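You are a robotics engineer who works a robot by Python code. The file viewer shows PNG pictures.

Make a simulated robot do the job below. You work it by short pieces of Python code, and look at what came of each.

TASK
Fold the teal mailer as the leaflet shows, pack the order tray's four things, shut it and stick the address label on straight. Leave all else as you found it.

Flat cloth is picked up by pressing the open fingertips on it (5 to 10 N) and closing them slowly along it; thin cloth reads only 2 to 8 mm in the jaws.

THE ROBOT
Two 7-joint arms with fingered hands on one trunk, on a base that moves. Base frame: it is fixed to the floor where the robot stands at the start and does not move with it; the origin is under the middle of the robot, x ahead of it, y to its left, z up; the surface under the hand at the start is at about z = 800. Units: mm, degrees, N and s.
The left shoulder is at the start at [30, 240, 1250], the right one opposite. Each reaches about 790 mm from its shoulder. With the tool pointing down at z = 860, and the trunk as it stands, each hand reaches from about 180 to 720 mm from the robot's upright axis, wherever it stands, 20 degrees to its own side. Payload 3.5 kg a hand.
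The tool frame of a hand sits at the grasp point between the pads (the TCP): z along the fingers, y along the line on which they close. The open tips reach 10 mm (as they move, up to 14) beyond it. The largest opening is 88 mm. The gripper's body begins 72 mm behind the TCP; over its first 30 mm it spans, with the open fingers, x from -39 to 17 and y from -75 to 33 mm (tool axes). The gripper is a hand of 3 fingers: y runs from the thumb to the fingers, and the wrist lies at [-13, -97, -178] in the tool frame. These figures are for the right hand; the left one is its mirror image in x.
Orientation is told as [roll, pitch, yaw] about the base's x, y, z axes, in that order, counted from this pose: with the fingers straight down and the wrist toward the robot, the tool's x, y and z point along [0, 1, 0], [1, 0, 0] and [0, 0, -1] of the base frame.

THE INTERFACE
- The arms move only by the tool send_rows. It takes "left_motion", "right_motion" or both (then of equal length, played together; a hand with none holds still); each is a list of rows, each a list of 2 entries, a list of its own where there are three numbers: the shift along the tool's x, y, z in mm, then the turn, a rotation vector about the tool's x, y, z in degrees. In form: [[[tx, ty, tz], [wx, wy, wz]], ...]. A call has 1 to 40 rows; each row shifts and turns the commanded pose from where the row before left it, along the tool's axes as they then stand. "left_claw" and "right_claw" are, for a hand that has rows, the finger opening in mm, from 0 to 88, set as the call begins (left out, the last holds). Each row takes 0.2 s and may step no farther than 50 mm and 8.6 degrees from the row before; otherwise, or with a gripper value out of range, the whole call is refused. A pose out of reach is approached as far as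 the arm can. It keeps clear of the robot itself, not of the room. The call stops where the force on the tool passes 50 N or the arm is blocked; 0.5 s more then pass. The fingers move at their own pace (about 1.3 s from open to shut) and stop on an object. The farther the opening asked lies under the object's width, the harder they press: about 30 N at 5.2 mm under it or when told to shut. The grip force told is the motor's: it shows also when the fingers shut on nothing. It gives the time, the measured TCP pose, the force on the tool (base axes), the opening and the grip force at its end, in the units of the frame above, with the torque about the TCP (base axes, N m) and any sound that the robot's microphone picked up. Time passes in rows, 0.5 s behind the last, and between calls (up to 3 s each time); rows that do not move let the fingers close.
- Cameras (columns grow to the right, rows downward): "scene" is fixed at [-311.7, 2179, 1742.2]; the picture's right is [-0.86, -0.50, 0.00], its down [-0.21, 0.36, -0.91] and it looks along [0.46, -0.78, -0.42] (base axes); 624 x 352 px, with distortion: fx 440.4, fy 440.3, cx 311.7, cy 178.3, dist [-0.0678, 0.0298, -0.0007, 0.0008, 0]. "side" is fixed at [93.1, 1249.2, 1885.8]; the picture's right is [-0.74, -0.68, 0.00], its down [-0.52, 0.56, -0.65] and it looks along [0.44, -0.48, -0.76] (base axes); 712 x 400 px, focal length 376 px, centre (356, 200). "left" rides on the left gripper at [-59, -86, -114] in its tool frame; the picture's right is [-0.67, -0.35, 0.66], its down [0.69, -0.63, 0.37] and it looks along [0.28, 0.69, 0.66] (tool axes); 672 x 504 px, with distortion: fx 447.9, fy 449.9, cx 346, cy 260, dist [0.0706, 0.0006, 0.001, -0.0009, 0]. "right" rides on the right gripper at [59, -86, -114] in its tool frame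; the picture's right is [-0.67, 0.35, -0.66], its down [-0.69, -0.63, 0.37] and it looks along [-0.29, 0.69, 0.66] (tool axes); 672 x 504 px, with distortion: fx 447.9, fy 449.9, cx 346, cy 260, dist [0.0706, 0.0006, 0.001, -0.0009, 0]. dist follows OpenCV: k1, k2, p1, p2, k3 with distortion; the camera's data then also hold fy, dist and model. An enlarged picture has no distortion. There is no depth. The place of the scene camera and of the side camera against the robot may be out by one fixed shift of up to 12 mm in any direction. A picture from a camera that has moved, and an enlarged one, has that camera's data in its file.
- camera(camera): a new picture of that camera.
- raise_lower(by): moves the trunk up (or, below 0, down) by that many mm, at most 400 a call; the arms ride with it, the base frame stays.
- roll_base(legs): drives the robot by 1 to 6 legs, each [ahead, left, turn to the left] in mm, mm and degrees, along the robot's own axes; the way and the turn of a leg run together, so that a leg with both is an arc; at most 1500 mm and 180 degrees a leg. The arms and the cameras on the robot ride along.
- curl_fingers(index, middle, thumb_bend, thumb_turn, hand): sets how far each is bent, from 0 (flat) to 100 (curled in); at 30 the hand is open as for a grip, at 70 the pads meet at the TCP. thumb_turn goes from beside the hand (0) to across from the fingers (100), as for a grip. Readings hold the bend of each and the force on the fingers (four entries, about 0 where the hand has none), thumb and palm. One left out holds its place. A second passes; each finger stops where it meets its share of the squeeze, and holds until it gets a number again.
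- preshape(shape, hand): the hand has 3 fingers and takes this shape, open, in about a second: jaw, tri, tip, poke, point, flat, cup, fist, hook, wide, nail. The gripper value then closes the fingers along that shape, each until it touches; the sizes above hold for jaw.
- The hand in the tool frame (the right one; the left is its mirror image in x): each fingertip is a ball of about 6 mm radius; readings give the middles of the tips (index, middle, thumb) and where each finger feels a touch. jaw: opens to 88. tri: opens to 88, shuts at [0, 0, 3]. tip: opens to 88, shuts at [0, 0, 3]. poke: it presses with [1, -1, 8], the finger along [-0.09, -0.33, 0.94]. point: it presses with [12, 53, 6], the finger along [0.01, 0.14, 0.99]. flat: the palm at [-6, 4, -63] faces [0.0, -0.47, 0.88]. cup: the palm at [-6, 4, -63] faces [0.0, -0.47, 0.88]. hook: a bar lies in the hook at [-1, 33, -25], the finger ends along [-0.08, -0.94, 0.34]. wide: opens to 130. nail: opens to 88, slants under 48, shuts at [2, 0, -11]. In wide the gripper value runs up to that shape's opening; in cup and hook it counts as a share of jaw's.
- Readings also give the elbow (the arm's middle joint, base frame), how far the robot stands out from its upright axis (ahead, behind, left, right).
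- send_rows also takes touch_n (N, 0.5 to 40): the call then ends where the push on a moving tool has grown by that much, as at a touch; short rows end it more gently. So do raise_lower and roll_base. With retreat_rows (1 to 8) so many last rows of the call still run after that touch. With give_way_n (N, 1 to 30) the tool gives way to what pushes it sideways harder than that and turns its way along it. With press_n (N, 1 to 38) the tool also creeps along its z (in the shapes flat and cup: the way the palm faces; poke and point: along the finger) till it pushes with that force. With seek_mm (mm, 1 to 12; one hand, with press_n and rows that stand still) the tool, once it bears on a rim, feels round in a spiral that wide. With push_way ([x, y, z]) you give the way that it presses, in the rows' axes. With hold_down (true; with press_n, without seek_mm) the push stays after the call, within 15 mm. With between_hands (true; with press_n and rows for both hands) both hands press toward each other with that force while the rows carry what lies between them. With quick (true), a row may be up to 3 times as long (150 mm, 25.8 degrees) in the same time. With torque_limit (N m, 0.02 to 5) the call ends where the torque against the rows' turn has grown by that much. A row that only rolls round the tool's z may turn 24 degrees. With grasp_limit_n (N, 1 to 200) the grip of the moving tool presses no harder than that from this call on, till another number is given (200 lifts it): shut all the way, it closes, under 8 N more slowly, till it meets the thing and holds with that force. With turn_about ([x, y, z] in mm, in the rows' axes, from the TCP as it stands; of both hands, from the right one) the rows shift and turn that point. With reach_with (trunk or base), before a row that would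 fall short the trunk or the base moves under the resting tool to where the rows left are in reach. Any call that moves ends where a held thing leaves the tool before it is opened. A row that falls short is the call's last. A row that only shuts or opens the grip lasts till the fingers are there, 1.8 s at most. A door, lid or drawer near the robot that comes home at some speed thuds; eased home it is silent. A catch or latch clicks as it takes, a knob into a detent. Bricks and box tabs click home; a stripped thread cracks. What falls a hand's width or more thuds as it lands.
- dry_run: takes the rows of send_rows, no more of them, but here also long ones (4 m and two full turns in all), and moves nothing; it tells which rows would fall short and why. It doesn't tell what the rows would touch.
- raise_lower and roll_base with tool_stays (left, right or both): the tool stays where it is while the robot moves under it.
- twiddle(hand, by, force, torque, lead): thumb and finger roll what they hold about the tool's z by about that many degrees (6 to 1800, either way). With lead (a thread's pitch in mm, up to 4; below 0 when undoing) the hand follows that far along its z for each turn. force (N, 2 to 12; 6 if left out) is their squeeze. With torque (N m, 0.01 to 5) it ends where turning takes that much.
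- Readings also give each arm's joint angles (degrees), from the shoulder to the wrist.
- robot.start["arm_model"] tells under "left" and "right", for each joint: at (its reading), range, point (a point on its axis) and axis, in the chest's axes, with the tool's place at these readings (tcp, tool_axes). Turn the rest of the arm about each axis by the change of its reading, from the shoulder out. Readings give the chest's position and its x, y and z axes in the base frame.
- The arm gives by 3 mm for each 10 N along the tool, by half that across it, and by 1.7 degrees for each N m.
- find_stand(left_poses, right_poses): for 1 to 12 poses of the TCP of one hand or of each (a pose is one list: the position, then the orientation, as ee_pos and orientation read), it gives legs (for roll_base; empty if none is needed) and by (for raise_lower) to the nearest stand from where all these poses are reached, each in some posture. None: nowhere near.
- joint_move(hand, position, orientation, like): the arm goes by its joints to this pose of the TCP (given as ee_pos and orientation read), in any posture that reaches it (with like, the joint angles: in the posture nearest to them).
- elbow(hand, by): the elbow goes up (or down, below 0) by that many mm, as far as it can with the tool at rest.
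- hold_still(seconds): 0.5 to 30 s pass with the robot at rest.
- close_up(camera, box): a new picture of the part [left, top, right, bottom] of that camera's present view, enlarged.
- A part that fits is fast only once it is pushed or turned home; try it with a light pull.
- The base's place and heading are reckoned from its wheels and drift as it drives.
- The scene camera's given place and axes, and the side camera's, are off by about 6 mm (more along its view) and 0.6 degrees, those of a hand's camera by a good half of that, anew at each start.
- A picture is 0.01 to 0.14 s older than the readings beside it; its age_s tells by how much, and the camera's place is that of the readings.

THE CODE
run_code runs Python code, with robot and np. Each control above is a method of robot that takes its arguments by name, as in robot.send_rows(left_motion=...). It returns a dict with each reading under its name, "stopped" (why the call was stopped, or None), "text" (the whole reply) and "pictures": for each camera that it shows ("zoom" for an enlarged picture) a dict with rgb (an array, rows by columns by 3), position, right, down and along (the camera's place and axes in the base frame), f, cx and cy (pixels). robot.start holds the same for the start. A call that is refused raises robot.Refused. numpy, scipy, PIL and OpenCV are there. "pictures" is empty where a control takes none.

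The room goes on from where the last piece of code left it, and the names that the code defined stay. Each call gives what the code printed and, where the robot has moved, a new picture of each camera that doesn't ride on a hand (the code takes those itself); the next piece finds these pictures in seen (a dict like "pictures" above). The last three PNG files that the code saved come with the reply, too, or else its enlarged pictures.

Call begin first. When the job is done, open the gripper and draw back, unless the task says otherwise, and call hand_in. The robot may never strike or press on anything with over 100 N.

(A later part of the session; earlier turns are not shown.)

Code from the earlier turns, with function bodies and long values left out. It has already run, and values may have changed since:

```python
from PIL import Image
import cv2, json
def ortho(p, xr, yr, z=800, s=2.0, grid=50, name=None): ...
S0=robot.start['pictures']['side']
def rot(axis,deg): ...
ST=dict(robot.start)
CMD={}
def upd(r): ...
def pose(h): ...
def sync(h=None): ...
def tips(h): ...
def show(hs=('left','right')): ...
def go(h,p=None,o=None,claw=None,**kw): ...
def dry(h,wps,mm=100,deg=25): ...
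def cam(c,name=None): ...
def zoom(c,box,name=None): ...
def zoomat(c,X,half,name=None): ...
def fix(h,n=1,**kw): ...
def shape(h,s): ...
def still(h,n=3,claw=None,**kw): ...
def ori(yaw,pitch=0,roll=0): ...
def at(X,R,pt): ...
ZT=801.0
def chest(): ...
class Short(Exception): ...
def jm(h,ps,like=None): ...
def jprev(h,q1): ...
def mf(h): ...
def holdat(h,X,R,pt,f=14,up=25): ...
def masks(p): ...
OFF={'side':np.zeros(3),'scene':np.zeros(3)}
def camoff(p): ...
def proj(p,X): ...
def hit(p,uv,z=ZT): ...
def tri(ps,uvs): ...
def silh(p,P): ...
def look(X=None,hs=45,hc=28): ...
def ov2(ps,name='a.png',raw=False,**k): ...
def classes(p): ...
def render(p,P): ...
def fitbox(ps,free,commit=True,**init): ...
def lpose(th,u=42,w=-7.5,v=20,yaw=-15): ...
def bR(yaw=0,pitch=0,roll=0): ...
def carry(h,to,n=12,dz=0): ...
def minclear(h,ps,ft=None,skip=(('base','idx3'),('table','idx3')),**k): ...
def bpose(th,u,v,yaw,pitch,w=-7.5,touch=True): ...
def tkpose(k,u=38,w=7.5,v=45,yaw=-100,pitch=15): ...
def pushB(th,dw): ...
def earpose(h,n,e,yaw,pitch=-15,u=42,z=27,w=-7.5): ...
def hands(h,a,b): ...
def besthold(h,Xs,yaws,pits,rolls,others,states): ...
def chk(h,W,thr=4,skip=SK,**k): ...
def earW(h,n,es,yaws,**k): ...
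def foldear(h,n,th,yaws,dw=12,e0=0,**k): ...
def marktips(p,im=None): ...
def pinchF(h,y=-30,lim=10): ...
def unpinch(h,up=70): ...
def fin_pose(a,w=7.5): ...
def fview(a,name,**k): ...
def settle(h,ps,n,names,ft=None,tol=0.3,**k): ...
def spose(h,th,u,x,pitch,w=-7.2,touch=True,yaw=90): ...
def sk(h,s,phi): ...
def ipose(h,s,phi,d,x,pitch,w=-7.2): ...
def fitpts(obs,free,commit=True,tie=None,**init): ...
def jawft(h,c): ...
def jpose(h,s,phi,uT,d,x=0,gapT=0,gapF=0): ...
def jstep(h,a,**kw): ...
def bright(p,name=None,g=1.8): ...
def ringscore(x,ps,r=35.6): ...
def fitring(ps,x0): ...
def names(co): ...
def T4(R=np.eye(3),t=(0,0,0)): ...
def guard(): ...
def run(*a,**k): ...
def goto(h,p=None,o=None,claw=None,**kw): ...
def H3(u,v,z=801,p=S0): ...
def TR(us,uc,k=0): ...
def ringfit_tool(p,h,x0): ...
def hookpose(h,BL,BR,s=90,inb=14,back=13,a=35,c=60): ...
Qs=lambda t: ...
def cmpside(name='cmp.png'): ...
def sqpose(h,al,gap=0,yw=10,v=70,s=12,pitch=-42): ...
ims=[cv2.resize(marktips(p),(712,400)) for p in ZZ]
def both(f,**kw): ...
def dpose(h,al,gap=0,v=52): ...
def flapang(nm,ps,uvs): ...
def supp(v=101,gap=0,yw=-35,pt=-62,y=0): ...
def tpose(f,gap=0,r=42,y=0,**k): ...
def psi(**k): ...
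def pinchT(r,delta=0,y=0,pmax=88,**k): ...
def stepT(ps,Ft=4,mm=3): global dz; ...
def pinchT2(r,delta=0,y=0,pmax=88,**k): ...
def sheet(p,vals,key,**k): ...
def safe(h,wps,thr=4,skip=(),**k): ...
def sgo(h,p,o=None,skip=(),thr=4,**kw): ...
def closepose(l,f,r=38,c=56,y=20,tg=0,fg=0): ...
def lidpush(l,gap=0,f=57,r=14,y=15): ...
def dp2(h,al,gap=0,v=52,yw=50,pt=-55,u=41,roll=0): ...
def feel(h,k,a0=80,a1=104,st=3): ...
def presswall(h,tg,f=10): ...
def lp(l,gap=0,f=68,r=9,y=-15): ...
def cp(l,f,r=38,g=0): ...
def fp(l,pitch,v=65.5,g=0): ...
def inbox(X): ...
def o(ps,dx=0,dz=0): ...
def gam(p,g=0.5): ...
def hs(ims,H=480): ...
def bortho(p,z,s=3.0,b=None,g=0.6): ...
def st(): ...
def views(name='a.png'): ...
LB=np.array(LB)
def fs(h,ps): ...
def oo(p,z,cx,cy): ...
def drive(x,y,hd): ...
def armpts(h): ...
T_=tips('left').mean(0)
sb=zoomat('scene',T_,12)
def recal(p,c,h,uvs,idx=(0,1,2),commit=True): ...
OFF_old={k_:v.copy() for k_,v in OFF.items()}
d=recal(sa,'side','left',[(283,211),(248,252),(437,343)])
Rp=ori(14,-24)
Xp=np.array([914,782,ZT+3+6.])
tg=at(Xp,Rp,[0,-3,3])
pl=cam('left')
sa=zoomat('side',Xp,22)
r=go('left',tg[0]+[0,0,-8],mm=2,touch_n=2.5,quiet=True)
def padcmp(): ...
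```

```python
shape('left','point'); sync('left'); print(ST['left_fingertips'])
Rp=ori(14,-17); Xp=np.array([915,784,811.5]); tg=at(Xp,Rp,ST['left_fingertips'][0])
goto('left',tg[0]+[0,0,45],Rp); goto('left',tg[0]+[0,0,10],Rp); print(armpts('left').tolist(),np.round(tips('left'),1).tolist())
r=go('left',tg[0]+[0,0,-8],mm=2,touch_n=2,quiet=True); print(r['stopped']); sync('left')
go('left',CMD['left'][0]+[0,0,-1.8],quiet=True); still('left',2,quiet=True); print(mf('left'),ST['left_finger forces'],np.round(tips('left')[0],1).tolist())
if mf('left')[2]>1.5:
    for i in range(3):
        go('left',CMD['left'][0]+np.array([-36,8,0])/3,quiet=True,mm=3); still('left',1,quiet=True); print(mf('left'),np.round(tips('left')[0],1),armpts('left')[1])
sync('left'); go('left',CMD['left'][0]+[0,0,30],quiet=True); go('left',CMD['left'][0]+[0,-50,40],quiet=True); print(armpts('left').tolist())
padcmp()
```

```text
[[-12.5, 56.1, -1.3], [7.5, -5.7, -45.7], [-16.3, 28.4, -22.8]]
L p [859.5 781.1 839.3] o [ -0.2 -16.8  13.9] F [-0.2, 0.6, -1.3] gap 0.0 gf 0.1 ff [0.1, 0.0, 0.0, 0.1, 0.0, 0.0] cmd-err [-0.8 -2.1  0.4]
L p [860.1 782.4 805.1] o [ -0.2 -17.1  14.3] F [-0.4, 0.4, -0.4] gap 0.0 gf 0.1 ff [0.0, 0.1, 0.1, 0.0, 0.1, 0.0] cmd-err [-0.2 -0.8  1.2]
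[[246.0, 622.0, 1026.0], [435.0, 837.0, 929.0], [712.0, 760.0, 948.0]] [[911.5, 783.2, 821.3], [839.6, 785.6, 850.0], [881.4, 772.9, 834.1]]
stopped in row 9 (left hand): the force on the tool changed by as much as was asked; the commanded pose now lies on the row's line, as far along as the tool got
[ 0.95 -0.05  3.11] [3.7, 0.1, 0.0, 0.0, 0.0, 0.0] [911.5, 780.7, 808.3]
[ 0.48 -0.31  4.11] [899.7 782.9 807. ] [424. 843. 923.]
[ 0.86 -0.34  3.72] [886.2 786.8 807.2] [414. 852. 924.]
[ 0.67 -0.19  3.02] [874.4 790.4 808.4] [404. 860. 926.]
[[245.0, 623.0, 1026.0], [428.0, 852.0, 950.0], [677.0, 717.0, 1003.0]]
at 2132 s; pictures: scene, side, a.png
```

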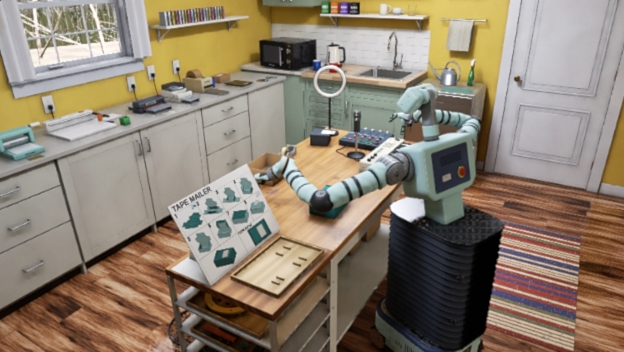

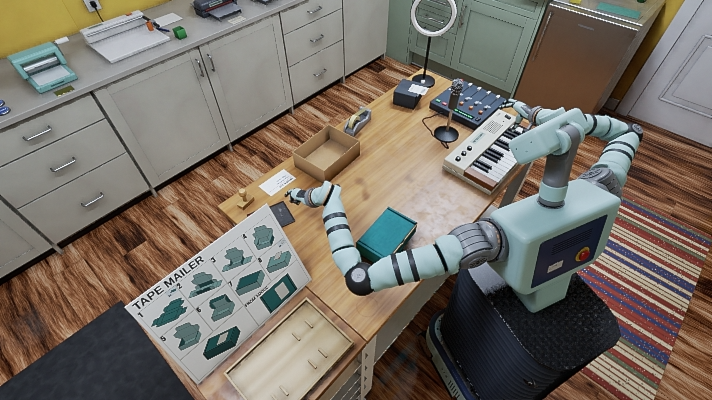

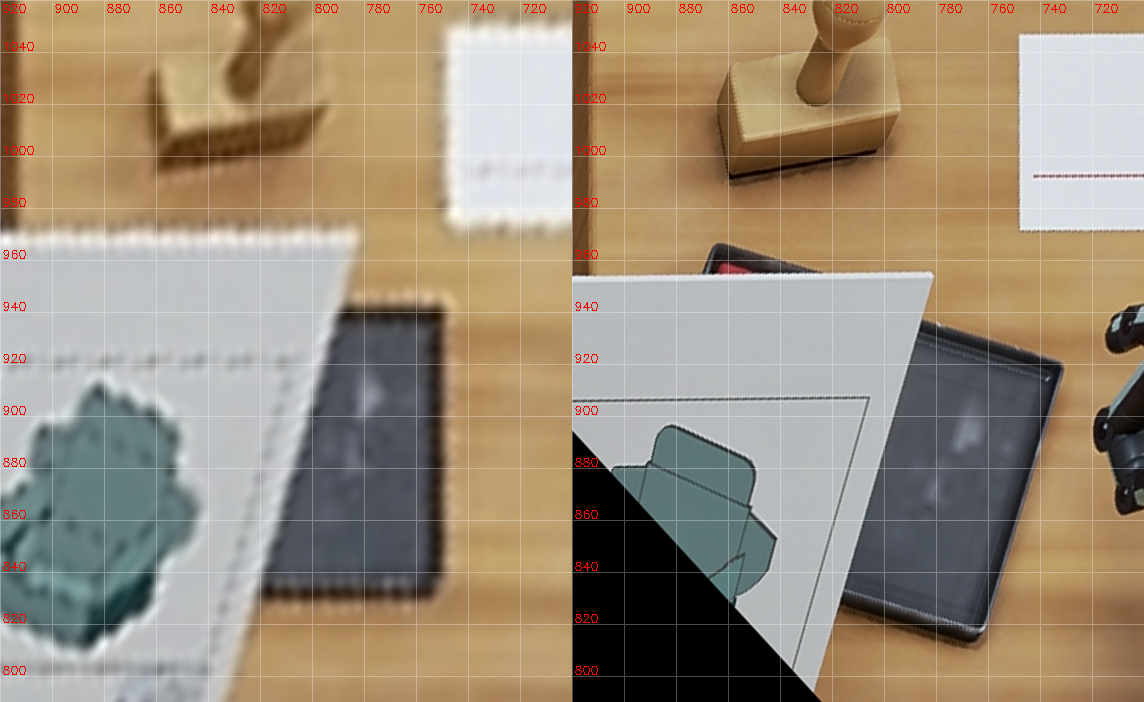

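```python
Xp=np.array([904,721,809.5]); tg=at(Xp,Rp,ST['left_fingertips'][0])
goto('left',tg[0]+[0,0,35],Rp); print(armpts('left').tolist())
goto('left',tg[0]+[0,0,3],Rp); print(armpts('left').tolist(),np.round(tips('left'),1).tolist())
go('left',tg[0],quiet=True); still('left',1,quiet=True); print(mf('left'),np.round(tips('left')[0],1))
for i in range(2):
    go('left',CMD['left'][0]+np.array([5,28,0])/2,quiet=True,mm=3); still('left',1,quiet=True); print(mf('left'),np.round(tips('left')[0],1),armpts('left')[1])
sync('left'); go('left',CMD['left'][0]+[0,-8,0],quiet=True); go('left',CMD['left'][0]+[0,-10,35],quiet=True); go('left',CMD['left'][0]+[-20,-20,40],quiet=True); print(armpts('left').tolist())
padcmp()
```

```text
L p [854.8 719.2 829.9] o [  0.3 -17.   13.8] F [0.0, -0.5, 0.4] gap 0.0 gf 0.1 ff [0.1, 0.0, 0.0, 0.0, 0.0, 0.0] cmd-err [2.  0.4 1.1]
[[248.0, 622.0, 1027.0], [450.0, 824.0, 929.0], [705.0, 698.0, 972.0]]
L p [853.  719.  797.6] o [ -0.2 -17.1  14.3] F [0.9, 0.1, -0.6] gap 0.0 gf 0.0 ff [0.0, 0.0, 0.1, 0.0, 0.0, 0.1] cmd-err [0.2 0.2 0.8]
[[247.0, 622.0, 1027.0], [446.0, 820.0, 913.0], [704.0, 697.0, 940.0]] [[904.2, 721.4, 813.4], [832.5, 722.2, 842.5], [874.3, 709.5, 826.6]]
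[ 0.04  0.11 -0.03] [904.  719.7 808.8]
[ 0.05 -0.18  0.21] [906.5 734.1 809.5] [444. 823. 915.]
[-0.07 -0.26 -0.17] [909.4 748.7 809.4] [442. 827. 919.]
[[248.0, 622.0, 1026.0], [450.0, 832.0, 946.0], [689.0, 686.0, 1011.0]]
at 2145 s; pictures: scene, side, a.png
```

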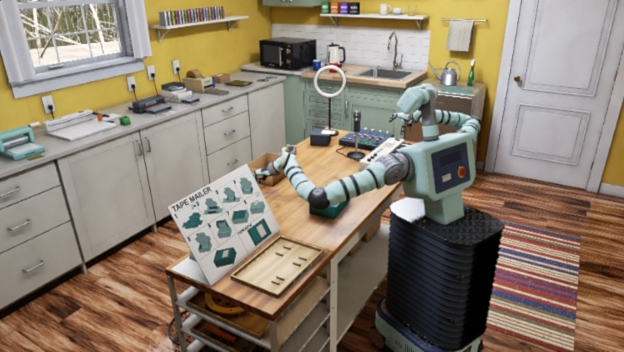

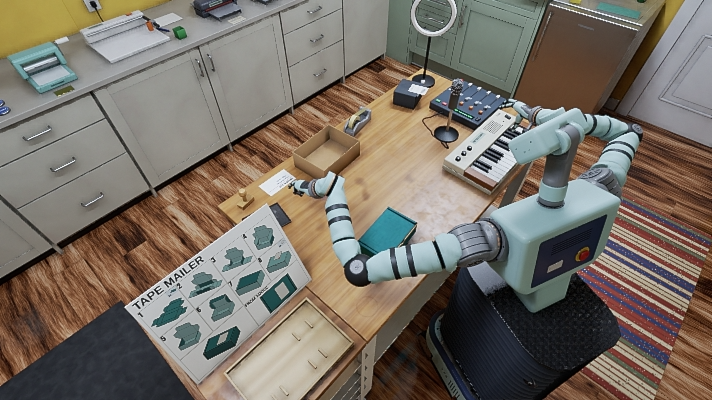

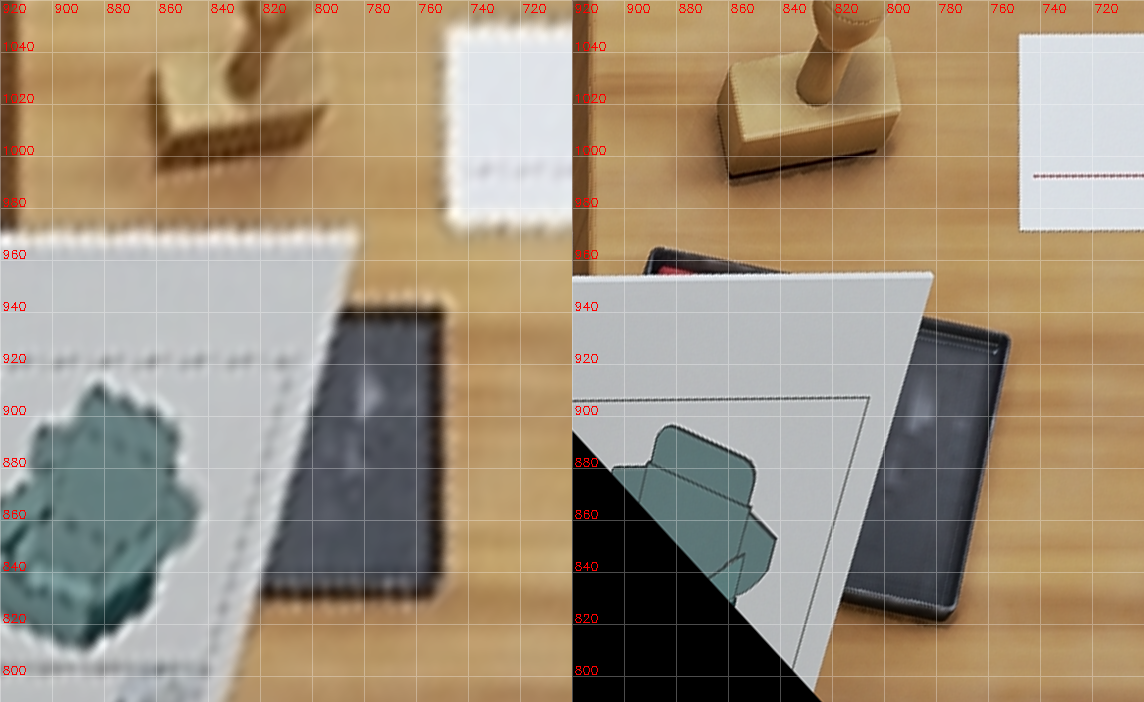

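```python
def rel(x,y,z,yaw=0,pitch=-30):
    x0,y0,h0=ST['robot x, y, heading']; return (np.array([x0,y0,0])+rot([0,0,1],h0)@np.array([x,y,z],float),ori(h0+yaw,pitch))
sync(); goto('left',CMD['left'][0]+[-40,-30,90],ori(10,-30)); goto('left',np.array([700,600,1020.]),ori(-5,-30)); goto('left',*rel(540,230,1010))
r=upd(robot.raise_lower(by=100)); sync(); print(r['stopped'],ST['chest position'])
goto('right',*rel(520,-330,1180),claw=30)
r=drive(-130,445,25)
if not r['stopped']: r=drive(-130,-30,ST['robot x, y, heading'][2])
show('left'); show('right'); print(ST['chest position'],ST['right_joint angles'],ST['right_elbow'])
```

```text
L p [799.2 676.  957.9] o [  0.  -29.7   9.9] F [-0.6, 0.0, 0.4] gap 0.0 gf 0.1 ff [0.0, 0.0, 0.0, 0.0, 0.0, 0.1] cmd-err [ 0.8 -0.7 -0.4]
L p [ 699.6  600.7 1018.5] o [ -0.4 -30.1  -4.8] F [-0.4, 0.5, -0.7] gap 0.0 gf 0.1 ff [0.0, 0.0, 0.0, 0.0, 0.1, 0.0] cmd-err [-0.4  0.7 -1.5]
L p [ 642.   422.7 1009.7] o [ -0.1 -29.8 -25.5] F [-0.8, 0.1, 0.3] gap 0.0 gf 0.0 ff [0.0, 0.0, 0.0, 0.1, 0.0, 0.0] cmd-err [ 1.3  1.2 -0.3]
None [68.7, 442.7, 1153.3]
R p [ 381.8  -75.4 1178.1] o [  0.3 -30.2 -26. ] F [0.3, -0.2, -1.2] gap 30.2 gf 0.1 ff [0.0, 0.0, 0.0, 0.1, 0.0, 0.0] cmd-err [ 0.2 -0.1 -1.9]
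None [-123.2, 442.6, 24.3]
None [-134.1, -23.9, 24.5]
L p [ 263.   412.7 1110.3] o [  0.  -30.   24.5] F [-0.5, 0.2, 0.3] gap 0.0 gf 0.1 ff [0.0, 0.0, 0.0, 0.0, 0.0, 0.0] cmd-err [0. 0. 0.]
R p [ 477.8 -107.1 1181.4] o [  0.1 -29.8  23.9] F [0.3, -0.6, 0.5] gap 29.6 gf 0.1 ff [0.0, 0.1, 0.0, 0.0, 0.1, 0.1] cmd-err [0. 0. 0.]
[-111.8, -4.3, 1153.7] [35.5, 98.7, -1.5, 125.1, 79.4, -69.0, 75.3] [198.1, -452.4, 1208.5]
at 2166 s; pictures: scene, side
```

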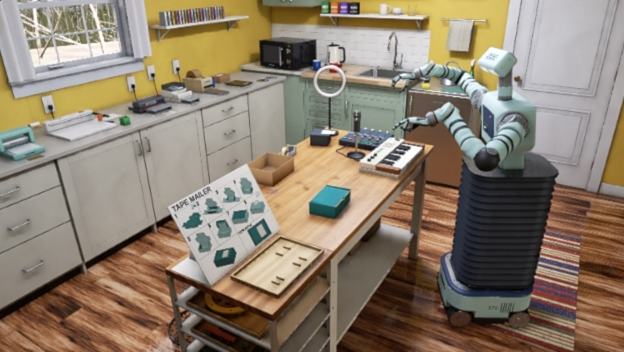

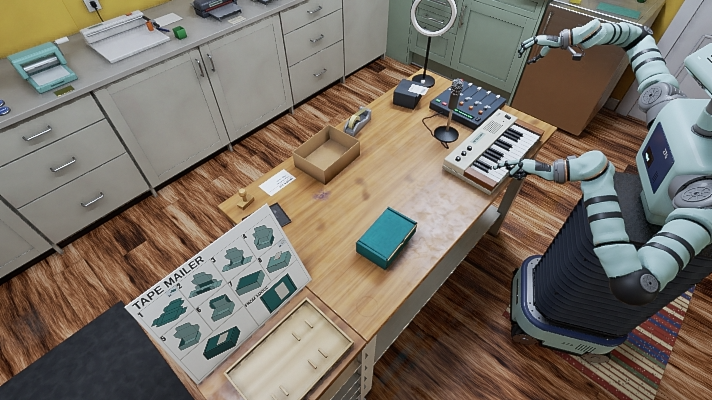

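```python
r=drive(50,-24,ST['robot x, y, heading'][2]); show('right')
T_=tips('right').mean(0); sa=zoomat('side',T_,14); sb=zoomat('scene',T_,12)
T2_=tips('left').mean(0); sc2=zoomat('side',T2_,16); sd2=zoomat('scene',T2_,14)
Image.fromarray(np.vstack([hs([marktips(sa),marktips(sb)],400),hs([marktips(sc2),marktips(sd2)],400)])).save('b.png')
```

```text
None [50.5, -23.1, 24.5]
R p [ 662.3 -111.9 1181.6] o [  0.1 -29.8  23.7] F [-0.4, -0.1, -0.7] gap 29.6 gf 0.1 ff [0.1, 0.0, 0.1, 0.0, 0.0, 0.1] cmd-err [0. 0. 0.]
at 2169 s; pictures: scene, side, b.png
```

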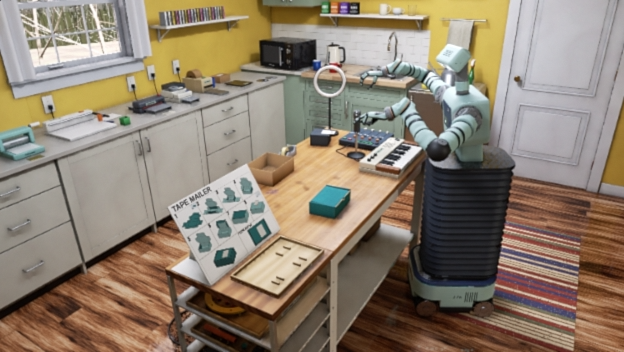

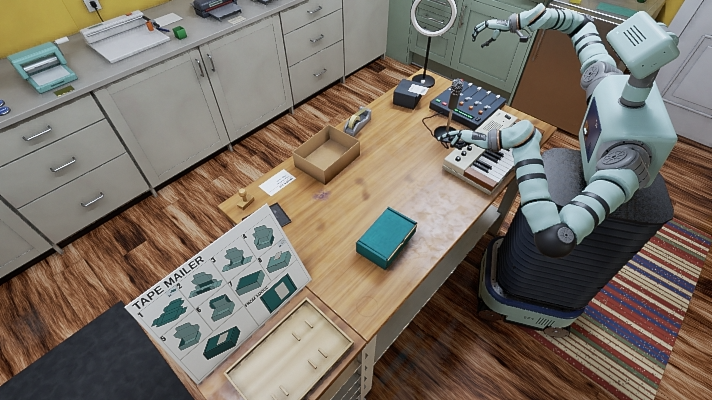

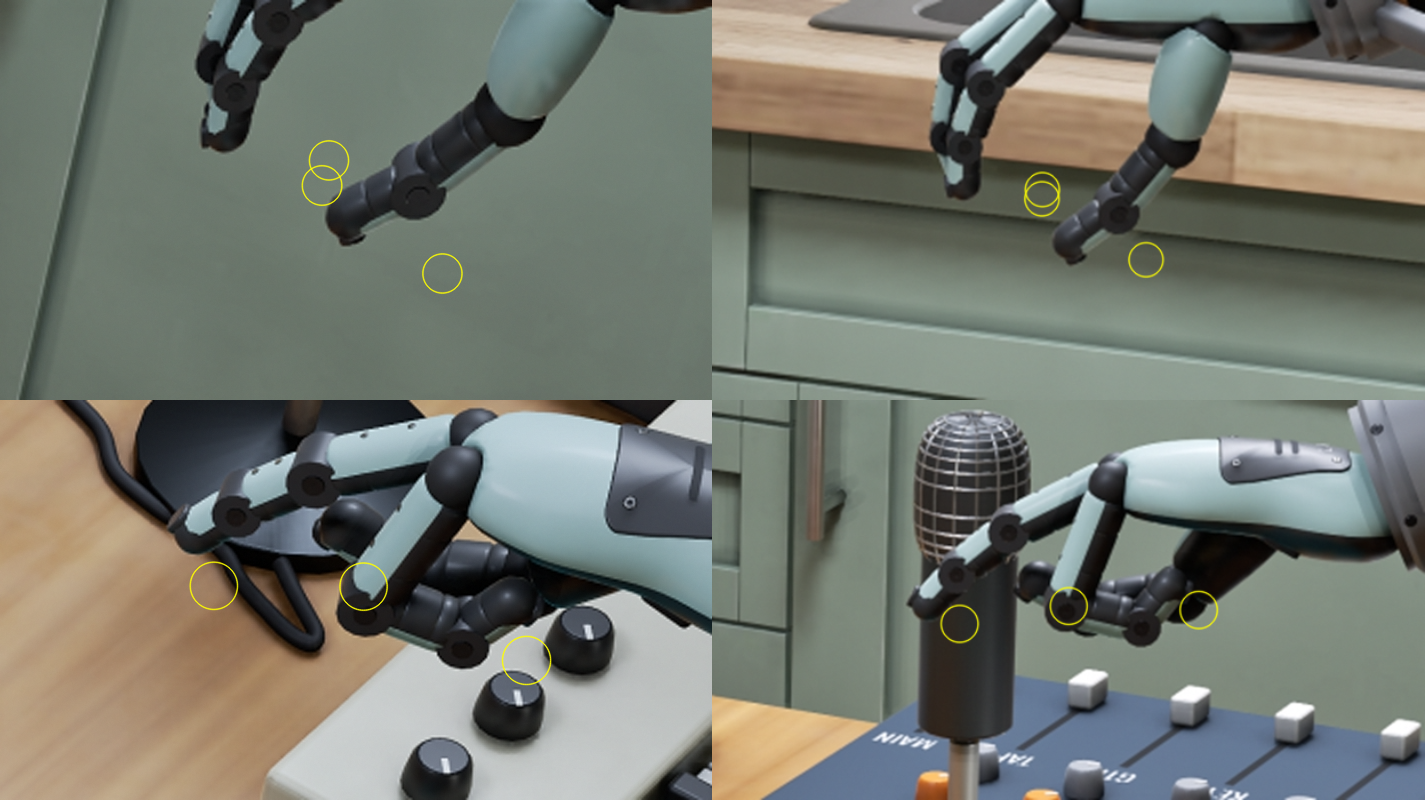

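```python
d=recal(sa,'side','right',[(229,131),(347,216)],idx=(0,2)); d2=recal(sb,'scene','right',[((963-712)/400*350,178/400*350),((1070-712)/400*350,243/400*350)],idx=(0,2),commit=False)
OFF['scene']=OFF['scene']+d*[1,1,0]
sh=OFF['side']-OFF_old['side']; print(sh); LBn=LB-sh; print(np.round(LBn,1)); MIC=np.array([686,0,0])-sh; print(MIC)
sync(); goto('right',np.array([730,-170,1130.]),ori(16,-40)); print(armpts('right').tolist(),ST['right_joint angles'])
goto('right',np.array([790,-160,990.]),ori(16,-45)); print(armpts('right').tolist(),ST['right_joint angles'])
pr_=cam('right'); im=marktips(pr_); cv2.polylines(im,[np.round(proj(pr_,LBn)).astype(np.int32)],True,(255,0,0),1); Image.fromarray(im).save('a.png')
T_=tips('right').mean(0); sa=zoomat('side',T_,14); sb=zoomat('scene',T_,12)
Image.fromarray(hs([marktips(sa),marktips(sb)],400)).save('b.png')
```

```text
[[33.4 -9.1  0. ]
 [34.3 -9.9  0. ]]
[[ 35.5 -14.6   0. ]
 [ 31.6  -8.9   0. ]]
[24.61783363 11.34240193  0.        ]
[[ 924.9  -71.4  869.8]
 [ 940.6 -126.6  871.9]
 [ 863.2 -149.8  872.7]
 [ 846.3  -91.8  871.9]]
[661.38216637 -11.34240193   0.        ]
R p [ 730.9 -168.  1129.7] o [  0.4 -39.9  15.6] F [-0.3, -1.0, 0.3] gap 29.6 gf 0.0 ff [0.1, 0.0, 0.0, 0.0, 0.0, 0.0] cmd-err [ 0.9  2.  -0.3]
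[[217.0, -214.0, 1138.0], [392.0, -458.0, 1100.0], [547.0, -238.0, 1200.0]] [16.4, 81.2, 10.6, 121.7, 51.7, -64.2, 72.2]
R p [ 790.4 -159.7  989.6] o [  0.2 -45.1  16. ] F [0.0, -1.4, 0.0] gap 29.6 gf 0.0 ff [0.1, 0.0, 0.0, 0.0, 0.0, 0.0] cmd-err [ 0.4  0.3 -0.4]
[[218.0, -214.0, 1139.0], [389.0, -411.0, 988.0], [605.0, -229.0, 1042.0]] [17.4, 59.0, -3.5, 106.1, 15.9, -41.6, 65.7]
at 2174 s; pictures: scene, side, a.png, b.png
```

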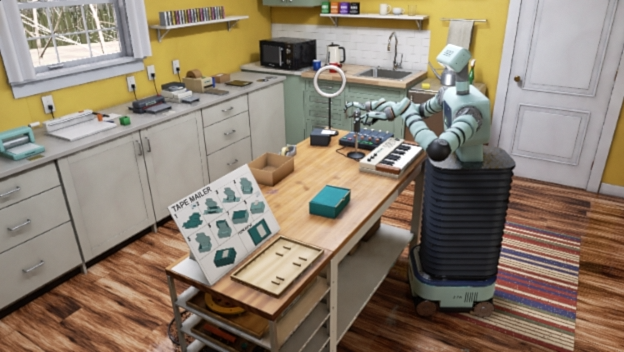

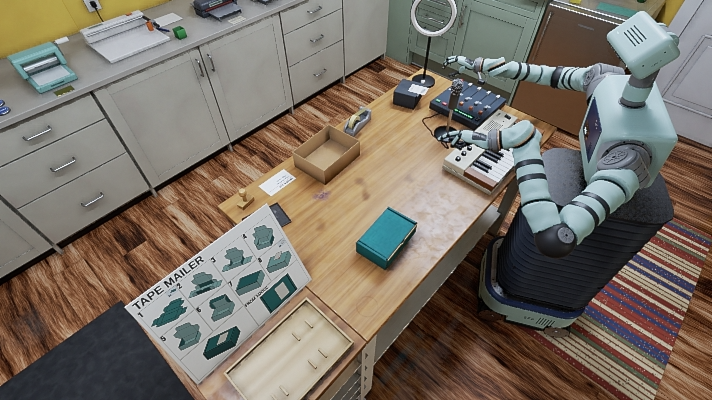

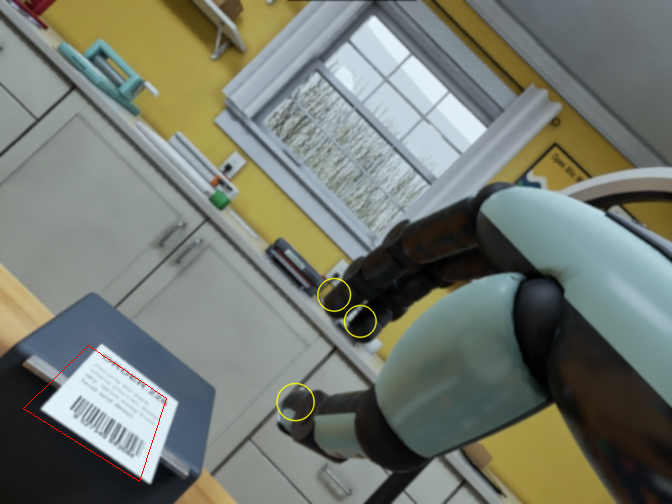

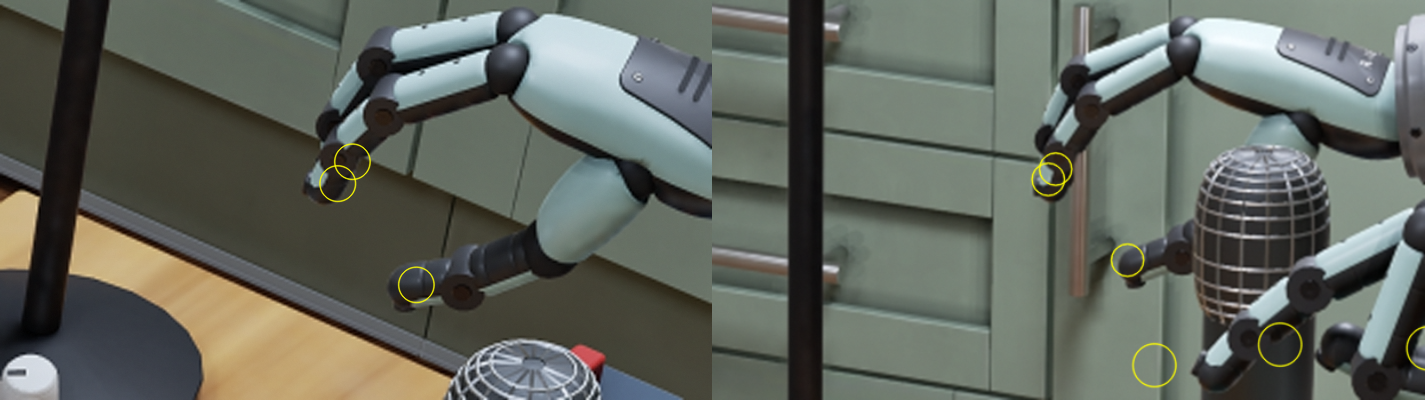

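```python
def quad(p,seed=None,thr=150,name=None):
    im=np.asarray(p['rgb']).astype(np.uint8); g=im.min(-1); sat=im.max(-1).astype(int)-g
    m=((g>thr)&(sat<45)).astype(np.uint8); m=cv2.morphologyEx(m,cv2.MORPH_CLOSE,np.ones((3,3),np.uint8))
    cs,_=cv2.findContours(m,cv2.RETR_EXTERNAL,cv2.CHAIN_APPROX_NONE)
    if seed is not None:
        u=tuple(map(float,proj(p,seed)[0])); c=max(cs,key=lambda c:cv2.pointPolygonTest(c,u,True))
    else: c=max(cs,key=cv2.contourArea)
    hull=cv2.convexHull(c); 
    for e in np.arange(0.01,0.1,0.005):
        a=cv2.approxPolyDP(hull,e*cv2.arcLength(hull,True),True)[:,0].astype(float)
        if len(a)<=4: break
    pts=c[:,0].astype(float); L=[]
    for i in range(4):
        p0,p1=a[i],a[(i+1)%4]; t=(p1-p0); l=np.linalg.norm(t); t/=l; n=np.array([-t[1],t[0]]); s=(pts-p0)@t
        sel=pts[(abs((pts-p0)@n)<4)&(s>0.08*l)&(s<0.92*l)]
        vx,vy,x0,y0=cv2.fitLine(sel.astype(np.float32),cv2.DIST_HUBER,0,0.01,0.01).ravel(); L.append((np.array([x0,y0]),np.array([vx,vy])))
    Q=[]
    for i in range(4):
        (a0,d0),(a1,d1)=L[i-1],L[i]; s=np.linalg.solve(np.stack([d0,-d1],1),a1-a0); Q.append(a0+s[0]*d0)
    return np.array(Q)
def order(p,Q,X):
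    U=proj(p,X); U=U-U.mean(0)+Q.mean(0); return Q[[np.linalg.norm(Q-u,axis=1).argmin() for u in U]]
r=upd(robot.elbow(hand='right',by=40)); sync(); print(ST['right_elbow'])
V=[zoomat('right',LBn.mean(0),90)]
goto('right',np.array([825,-140,925.]),ori(16,-45),claw=24); print(armpts('right').tolist(),ST['right_joint angles'])
V.append(zoomat('right',LBn.mean(0),130))
T_=tips('right').mean(0); sa=zoomat('side',(T_+LBn.mean(0))/2,20); sb=zoomat('scene',(T_+LBn.mean(0))/2,16)
QS=[order(p,quad(p,LBn.mean(0),thr=120),LBn) for p in V]; print(np.round(QS))
ims=[]
for p,Q in zip(V,QS):
    im=marktips(p); cv2.polylines(im,[np.round(Q).astype(np.int32)],True,(255,0,0),1); ims.append(im)
Image.fromarray(hs(ims,504)).save('a.png'); Image.fromarray(hs([marktips(sa),marktips(sb)],400)).save('b.png')
for i in range(4): X,e=tri(V,[QS[0][i],QS[1][i]]); print(np.round(X,1),e)
```

```text
[384.0, -432.0, 1033.9]
R p [ 825.9 -139.6  926.6] o [  0.  -45.   16.5] F [-0.4, 0.5, 0.0] gap 24.0 gf 0.1 ff [0.1, 0.0, 0.1, 0.0, 0.0, 0.0] cmd-err [0.9 0.4 1.6]
[[219.0, -211.0, 1141.0], [410.0, -381.0, 978.0], [639.0, -208.0, 979.0]] [24.6, 55.5, -15.8, 91.7, -2.2, -31.9, 76.9]
Traceback (most recent call last):
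  File "code266", line 28, in <module>
    QS=[order(p,quad(p,LBn.mean(0),thr=120),LBn) for p in V]; print(np.round(QS))
                ~~~~^^^^^^^^^^^^^^^^^^^^^^^
  File "code266", line 14, in quad
    p0,p1=a[i],a[(i+1)%4]; t=(p1-p0); l=np.linalg.norm(t); t/=l; n=np.array([-t[1],t[0]]); s=(pts-p0)@t
               ~^^^^^^^^^
IndexError: index 3 is out of bounds for axis 0 with size 3
at 2177 s; pictures: scene, side, 2710_zoom.png, 2711_zoom.png, 2712_zoom.png
```

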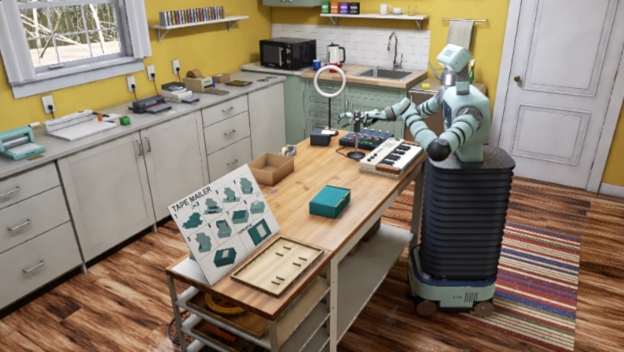

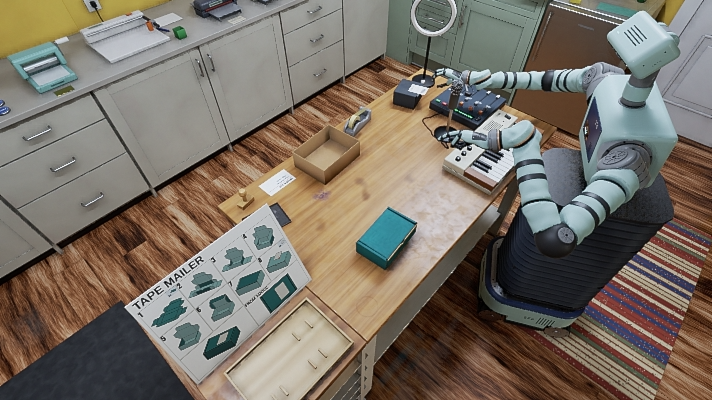

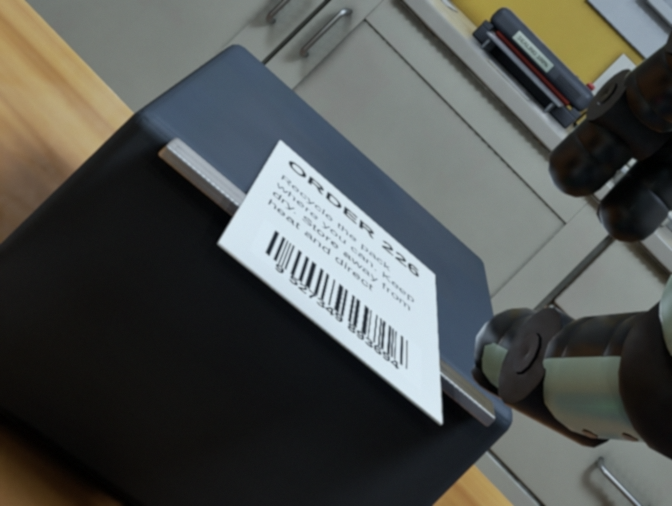

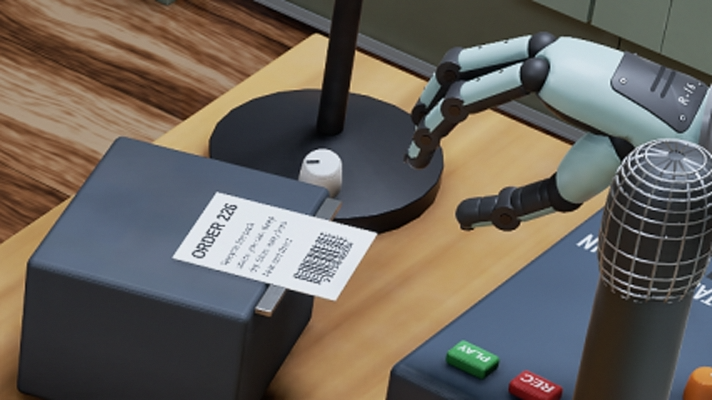

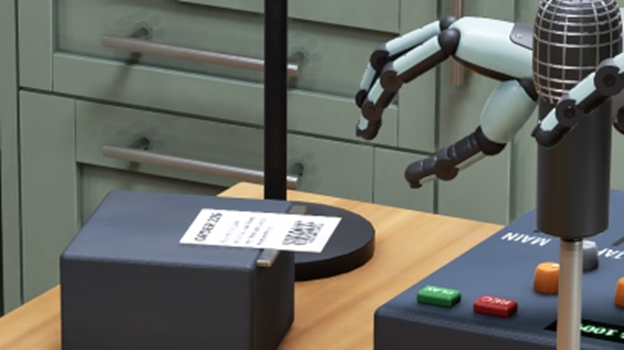

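```python
PS=V+[sa,sb]
QS=[order(p,quad(p,LBn.mean(0),thr=170),LBn) for p in PS]; print(np.round(QS).tolist())
for i in range(4): X,e=tri(V,[QS[0][i],QS[1][i]]); X2,e2=tri([sa,sb],[QS[2][i],QS[3][i]]); X3,e3=tri([V[1],sa],[QS[1][i],QS[2][i]]); print(np.round(X,1),e,np.round(X2,1),e2,np.round(X3,1),e3)
Image.fromarray(hs([marktips(sa),marktips(sb)],400)).save('b.png'); Image.fromarray(marktips(V[1])).save('a.png'); print(np.round(tips('right'),1))
```

```text
Traceback (most recent call last):
  File "code267", line 2, in <module>
    QS=[order(p,quad(p,LBn.mean(0),thr=170),LBn) for p in PS]; print(np.round(QS).tolist())
                ~~~~^^^^^^^^^^^^^^^^^^^^^^^
  File "code266", line 16, in quad
    vx,vy,x0,y0=cv2.fitLine(sel.astype(np.float32),cv2.DIST_HUBER,0,0.01,0.01).ravel(); L.append((np.array([x0,y0]),np.array([vx,vy])))
                ~~~~~~~~~~~^^^^^^^^^^^^^^^^^^^^^^^^^^^^^^^^^^^^^^^^^^^^^^^^^^^
cv2.error: OpenCV(4.12.0) /io/opencv/modules/imgproc/src/linefit.cpp:50: error: (-215:Assertion failed) count > 0 in function 'fitLine2D_wods'
at 2177 s; pictures: none, as the robot has not moved
```

```python
from scipy.ndimage import map_coordinates, gaussian_filter
def refine(p,Q,w=5,skip=None):
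    g=gaussian_filter(np.asarray(p['rgb']).astype(float)[...,0],0.8); Q=np.array(Q,float); c=Q.mean(0); L=[]
    for i in range(4):
        p0,p1=Q[i],Q[(i+1)%4]; t=(p1-p0)/np.linalg.norm(p1-p0); n=np.array([-t[1],t[0]]); n*=np.sign(n@(p0-c)); pts=[]
        for s in np.linspace(0.08,0.92,40):
            o_=np.arange(-w,w+.01,0.25); X=p0+(p1-p0)*s+o_[:,None]*n; v=map_coordinates(g,[X[:,1],X[:,0]],order=1); dv=-np.gradient(v); j=dv.argmax()
            if dv[j]>2.5 and 0<j<len(o_)-1: pts.append(X[j])
        if len(pts)<5: L.append((p0,t)); continue
        vx,vy,x0,y0=cv2.fitLine(np.array(pts,np.float32),cv2.DIST_WELSCH,1.0,0.01,0.01).ravel(); L.append((np.array([x0,y0]),np.array([vx,vy])))
    out=[]
    for i in range(4):
        (a0,d0),(a1,d1)=L[i-1],L[i]; s=np.linalg.solve(np.stack([d0,-d1],1),a1-a0); out.append(a0+s[0]*d0)
    return np.array(out)
Q1=refine(V[1],[(280,140),(436,276),(443,425),(218,244)]); Q2=refine(sa,[(172,257),(218,191),(377,233),(335,301)]); Q3=refine(sb,[(179,242),(202,208),(341,217),(320,252)])
print(np.round(Q1,1).tolist(),np.round(Q2,1).tolist(),np.round(Q3,1).tolist())
for i in range(4): X2,e2=tri([sa,sb],[Q2[i],Q3[i]]); X3,e3=tri([V[1],sa],[Q1[i],Q2[i]]); X4,e4=tri([V[1],sb],[Q1[i],Q3[i]]); print(np.round(X2,1),e2,np.round(X3,1),e3,np.round(X4,1),e4)
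Image.fromarray(hs([marktips(sa),marktips(sb)],400)).save('b.png'); Image.fromarray(hs([marktips(V[0]),marktips(V[1])],504)).save('a.png'); print(np.round(tips('right'),1))
```

```text
[[279.79998779296875, 138.89999389648438], [434.6000061035156, 273.79998779296875], [442.6000061035156, 425.70001220703125], [216.39999389648438, 243.3000030517578]] [[171.39999389648438, 257.20001220703125], [216.39999389648438, 191.60000610351562], [377.3999938964844, 232.6999969482422], [334.79998779296875, 300.6000061035156]] [[178.1999969482422, 242.0], [202.10000610351562, 208.3000030517578], [341.5, 217.3000030517578], [320.0, 251.89999389648438]]
[924.  -69.3 871.4] [3.2, 3.2] [930.4 -73.2 870.5] [2.1, 2.1] [924.1 -74.8 871.6] [2.7, 2.7]
[ 941.1 -127.2  871.6] [3.5, 3.5] [ 948.3 -132.4  870. ] [2.0, 2.0] [ 940.5 -132.6  871.6] [2.3, 2.3]
[ 863.6 -149.9  872.6] [3.5, 3.5] [ 870.2 -154.7  869.8] [1.0, 1.0] [ 861.9 -153.6  872.5] [1.4, 1.4]
[846.4 -91.8 872.1] [3.2, 3.2] [851.9 -94.6 870.7] [1.0, 1.0] [845.5 -95.7 872.3] [1.9, 1.9]
[[ 838.2 -130.7  937.2]
 [ 842.3 -144.1  936.8]
 [ 815.8 -143.3  911. ]]
at 2177 s; pictures: b.png, a.png
```

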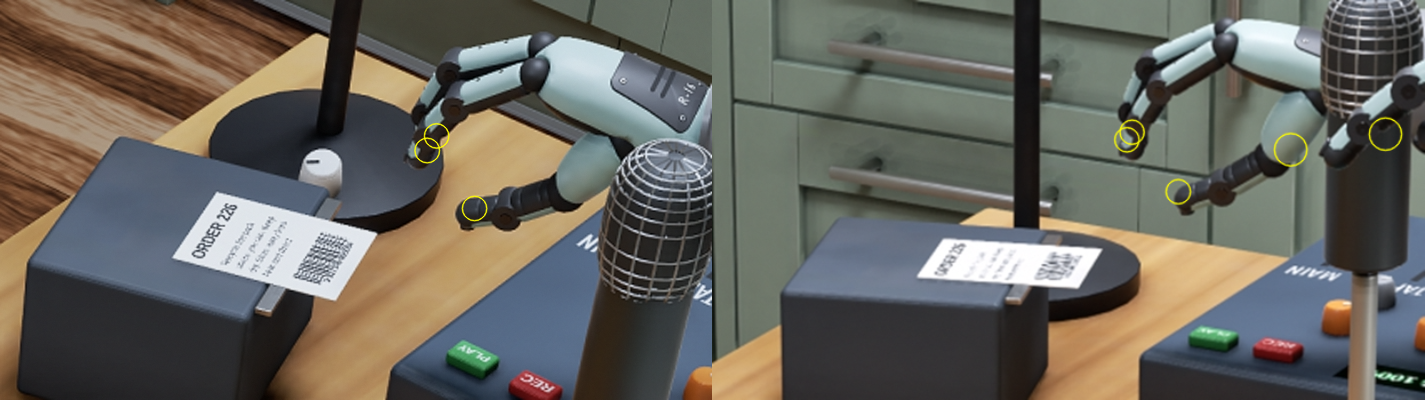

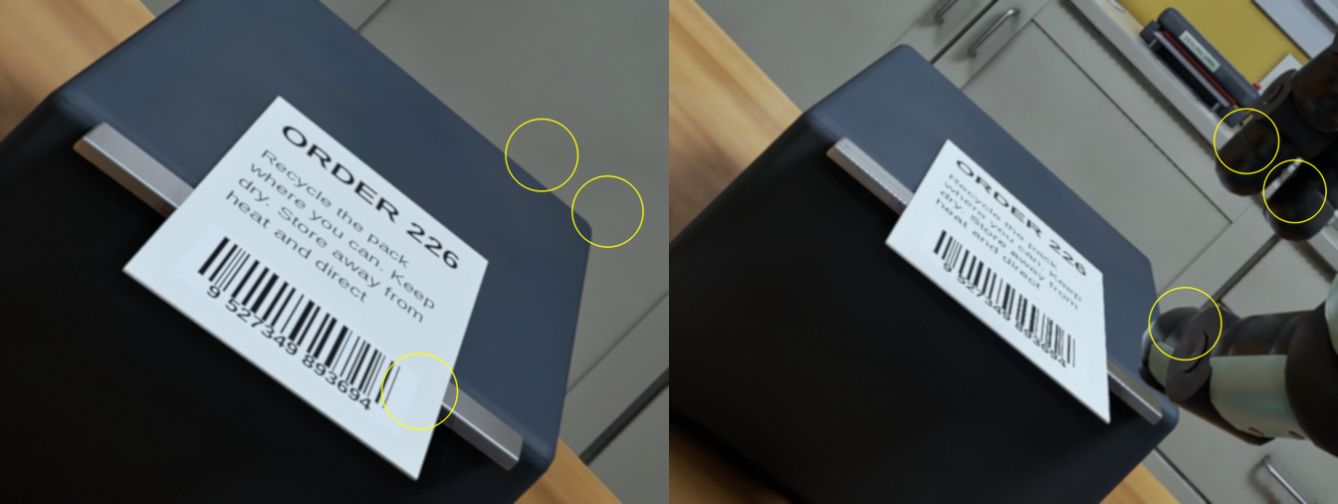

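```python
dL=rot([0,0,1],16.2)@np.array([1.,0,0]); nL=np.array([-dL[1],dL[0],0])
E0=np.array([857.,-124,875.]); RL=ori(16.2,-45)
PP=np.array([-1,0,2.5])   # pinch centre in the tool frame
def gl(s,dz=0,dy=0): return at(E0+s*dL+dy*nL+[0,0,dz],RL,PP)
r=upd(robot.elbow(hand='right',by=30)); sync(); print(ST['right_elbow'])
goto('right',*gl(-18,25),claw=30); print(armpts('right').tolist(),ST['right_joint angles'])
r=go('right',*gl(-18,3),quiet=True,mm=4,touch_n=4); print(r['stopped']); fix('right'); show('right'); print(armpts('right').tolist())
def lview(name='a.png',X=None,hc=150):
    X=pose('right')[0]+10*dL if X is None else X
    pa=zoomat('right',X,hc); sa=zoomat('side',X,15); sb=zoomat('scene',X,11)
    a=np.asarray(pa['rgb']).astype(np.uint8); b=np.vstack([cv2.resize(np.asarray(p['rgb']).astype(np.uint8),(640,360)) for p in(sa,sb)])
    Image.fromarray(np.hstack([cv2.resize(a,(int(672*720/506*0.85),int(720*0.85))).copy() if False else np.pad(a,((0,720-a.shape[0]),(0,0),(0,0))),b])).save(name); return pa,sa,sb
_=lview(); wz=zoom('scene',[325,110,415,170],'b.png'); print(np.round(tips('right'),1))
```

```text
[404.4, -398.4, 1017.7]
R p [ 836.6 -128.8  901.3] o [ -0.1 -45.1  16.1] F [0.4, 1.0, -0.1] gap 29.2 gf 0.0 ff [0.0, 0.0, 0.0, 0.1, 0.0, 0.1] cmd-err [-1.1 -0.2 -0.5]
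[[221.0, -211.0, 1140.0], [428.0, -372.0, 988.0], [652.0, -195.0, 956.0]] [29.9, 56.9, -25.8, 85.9, -13.5, -31.6, 92.6]
None
R p [ 839.1 -127.9  879.9] o [  0.4 -44.9  15.8] F [0.4, -0.4, -0.2] gap 29.2 gf 0.1 ff [0.0, 0.1, 0.0, 0.1, 0.0, 0.0] cmd-err [1.4 0.7 0.1]
[[219.0, -212.0, 1141.0], [423.0, -365.0, 978.0], [652.0, -197.0, 935.0]]
[[ 853.8 -118.6  892.2]
 [ 857.3 -131.8  892.1]
 [ 825.5 -131.6  862.2]]
at 2181 s; pictures: scene, side, a.png, b.png
```

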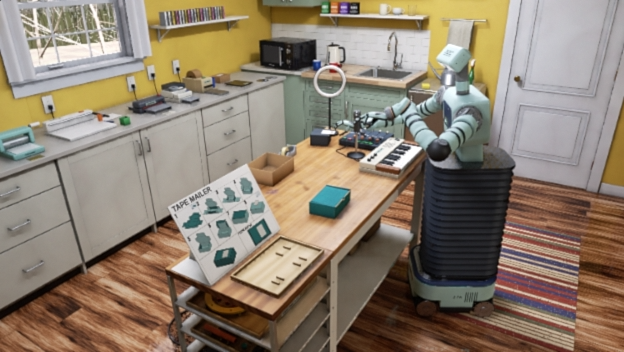

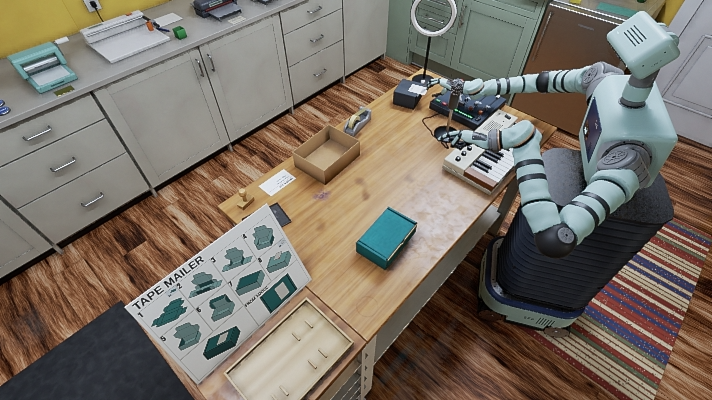

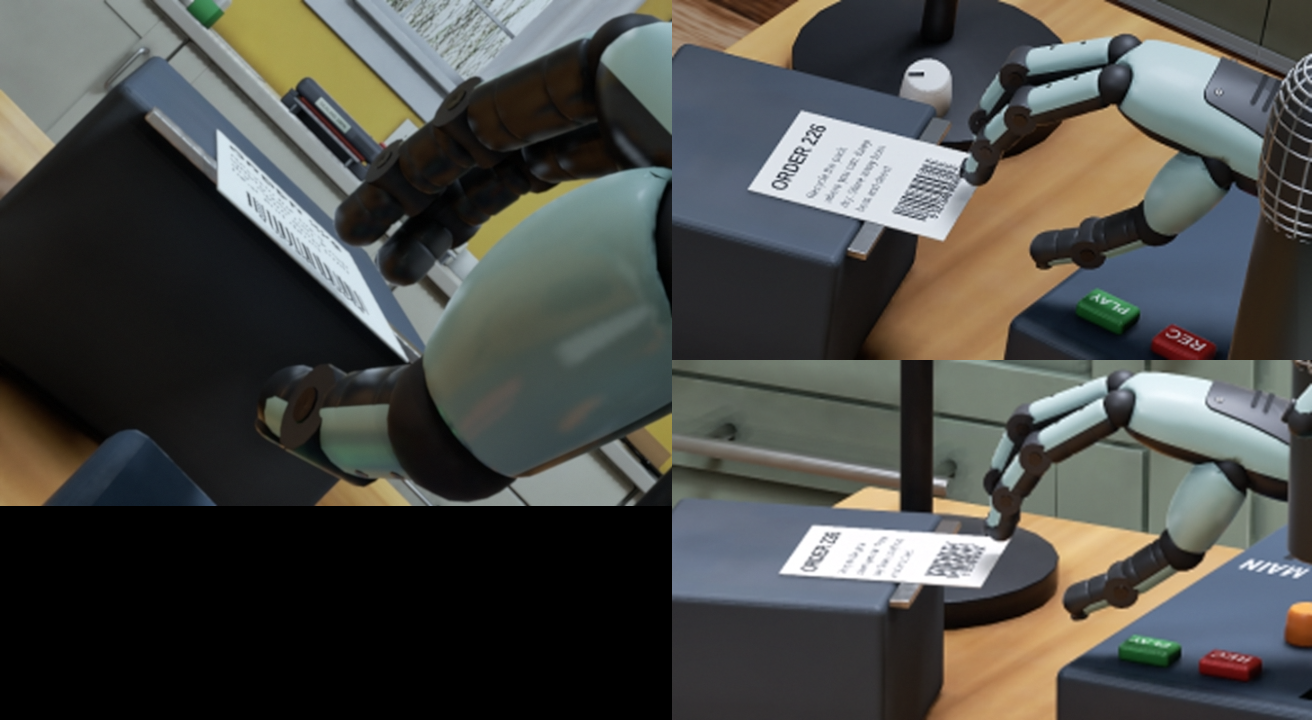

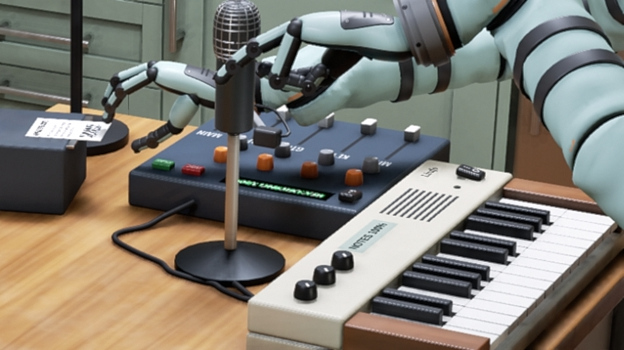

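```python
pa,sa,sb=_
ks=712/640; kc=624/640; T=tips('right')
for i,a,b in((0,(308,172),(329,165)),(2,(373,248),(406,238))):
    X,e=tri([sa,sb],[np.array(a)*ks,np.array(b)*kc]); print(np.round(X-T[i],1),e)
X,e=tri([sa,sb],[np.array((273,241))*ks,np.array((310,227))*kc]); print(np.round(X,1))
r=go('right',*gl(12,2.5),quiet=True,mm=4,touch_n=3); print(r['stopped']); fix('right'); show('right')
still('right',5,claw=16,quiet=True,grasp_limit_n=6); show('right'); print(np.round(tips('right'),1))
_=lview()
```

```text
[-3.5  1.9 -3.2] [2.6, 2.6]
[-1.4 -0.3 -3.2] [3.2, 3.2]
[846.4 -93.3 871.2]
None
R p [ 866.3 -120.6  879.6] o [ -0.3 -44.8  16.5] F [-0.4, -0.1, -1.2] gap 29.2 gf 0.1 ff [0.0, 0.0, 0.0, 0.0, 0.0, 0.0] cmd-err [-0.2 -0.4  0.3]
R p [ 866.3 -120.5  879.7] o [ -0.3 -44.8  16.5] F [-0.4, -0.2, 0.7] gap 16.5 gf 0.0 ff [0.0, 0.1, 0.1, 0.0, 0.0, 0.1] cmd-err [-0.2 -0.3  0.4]
[[ 876.  -112.6  887.6]
 [ 880.2 -126.2  887.4]
 [ 858.3 -122.6  867.1]]
at 2185 s; pictures: scene, side, a.png
```

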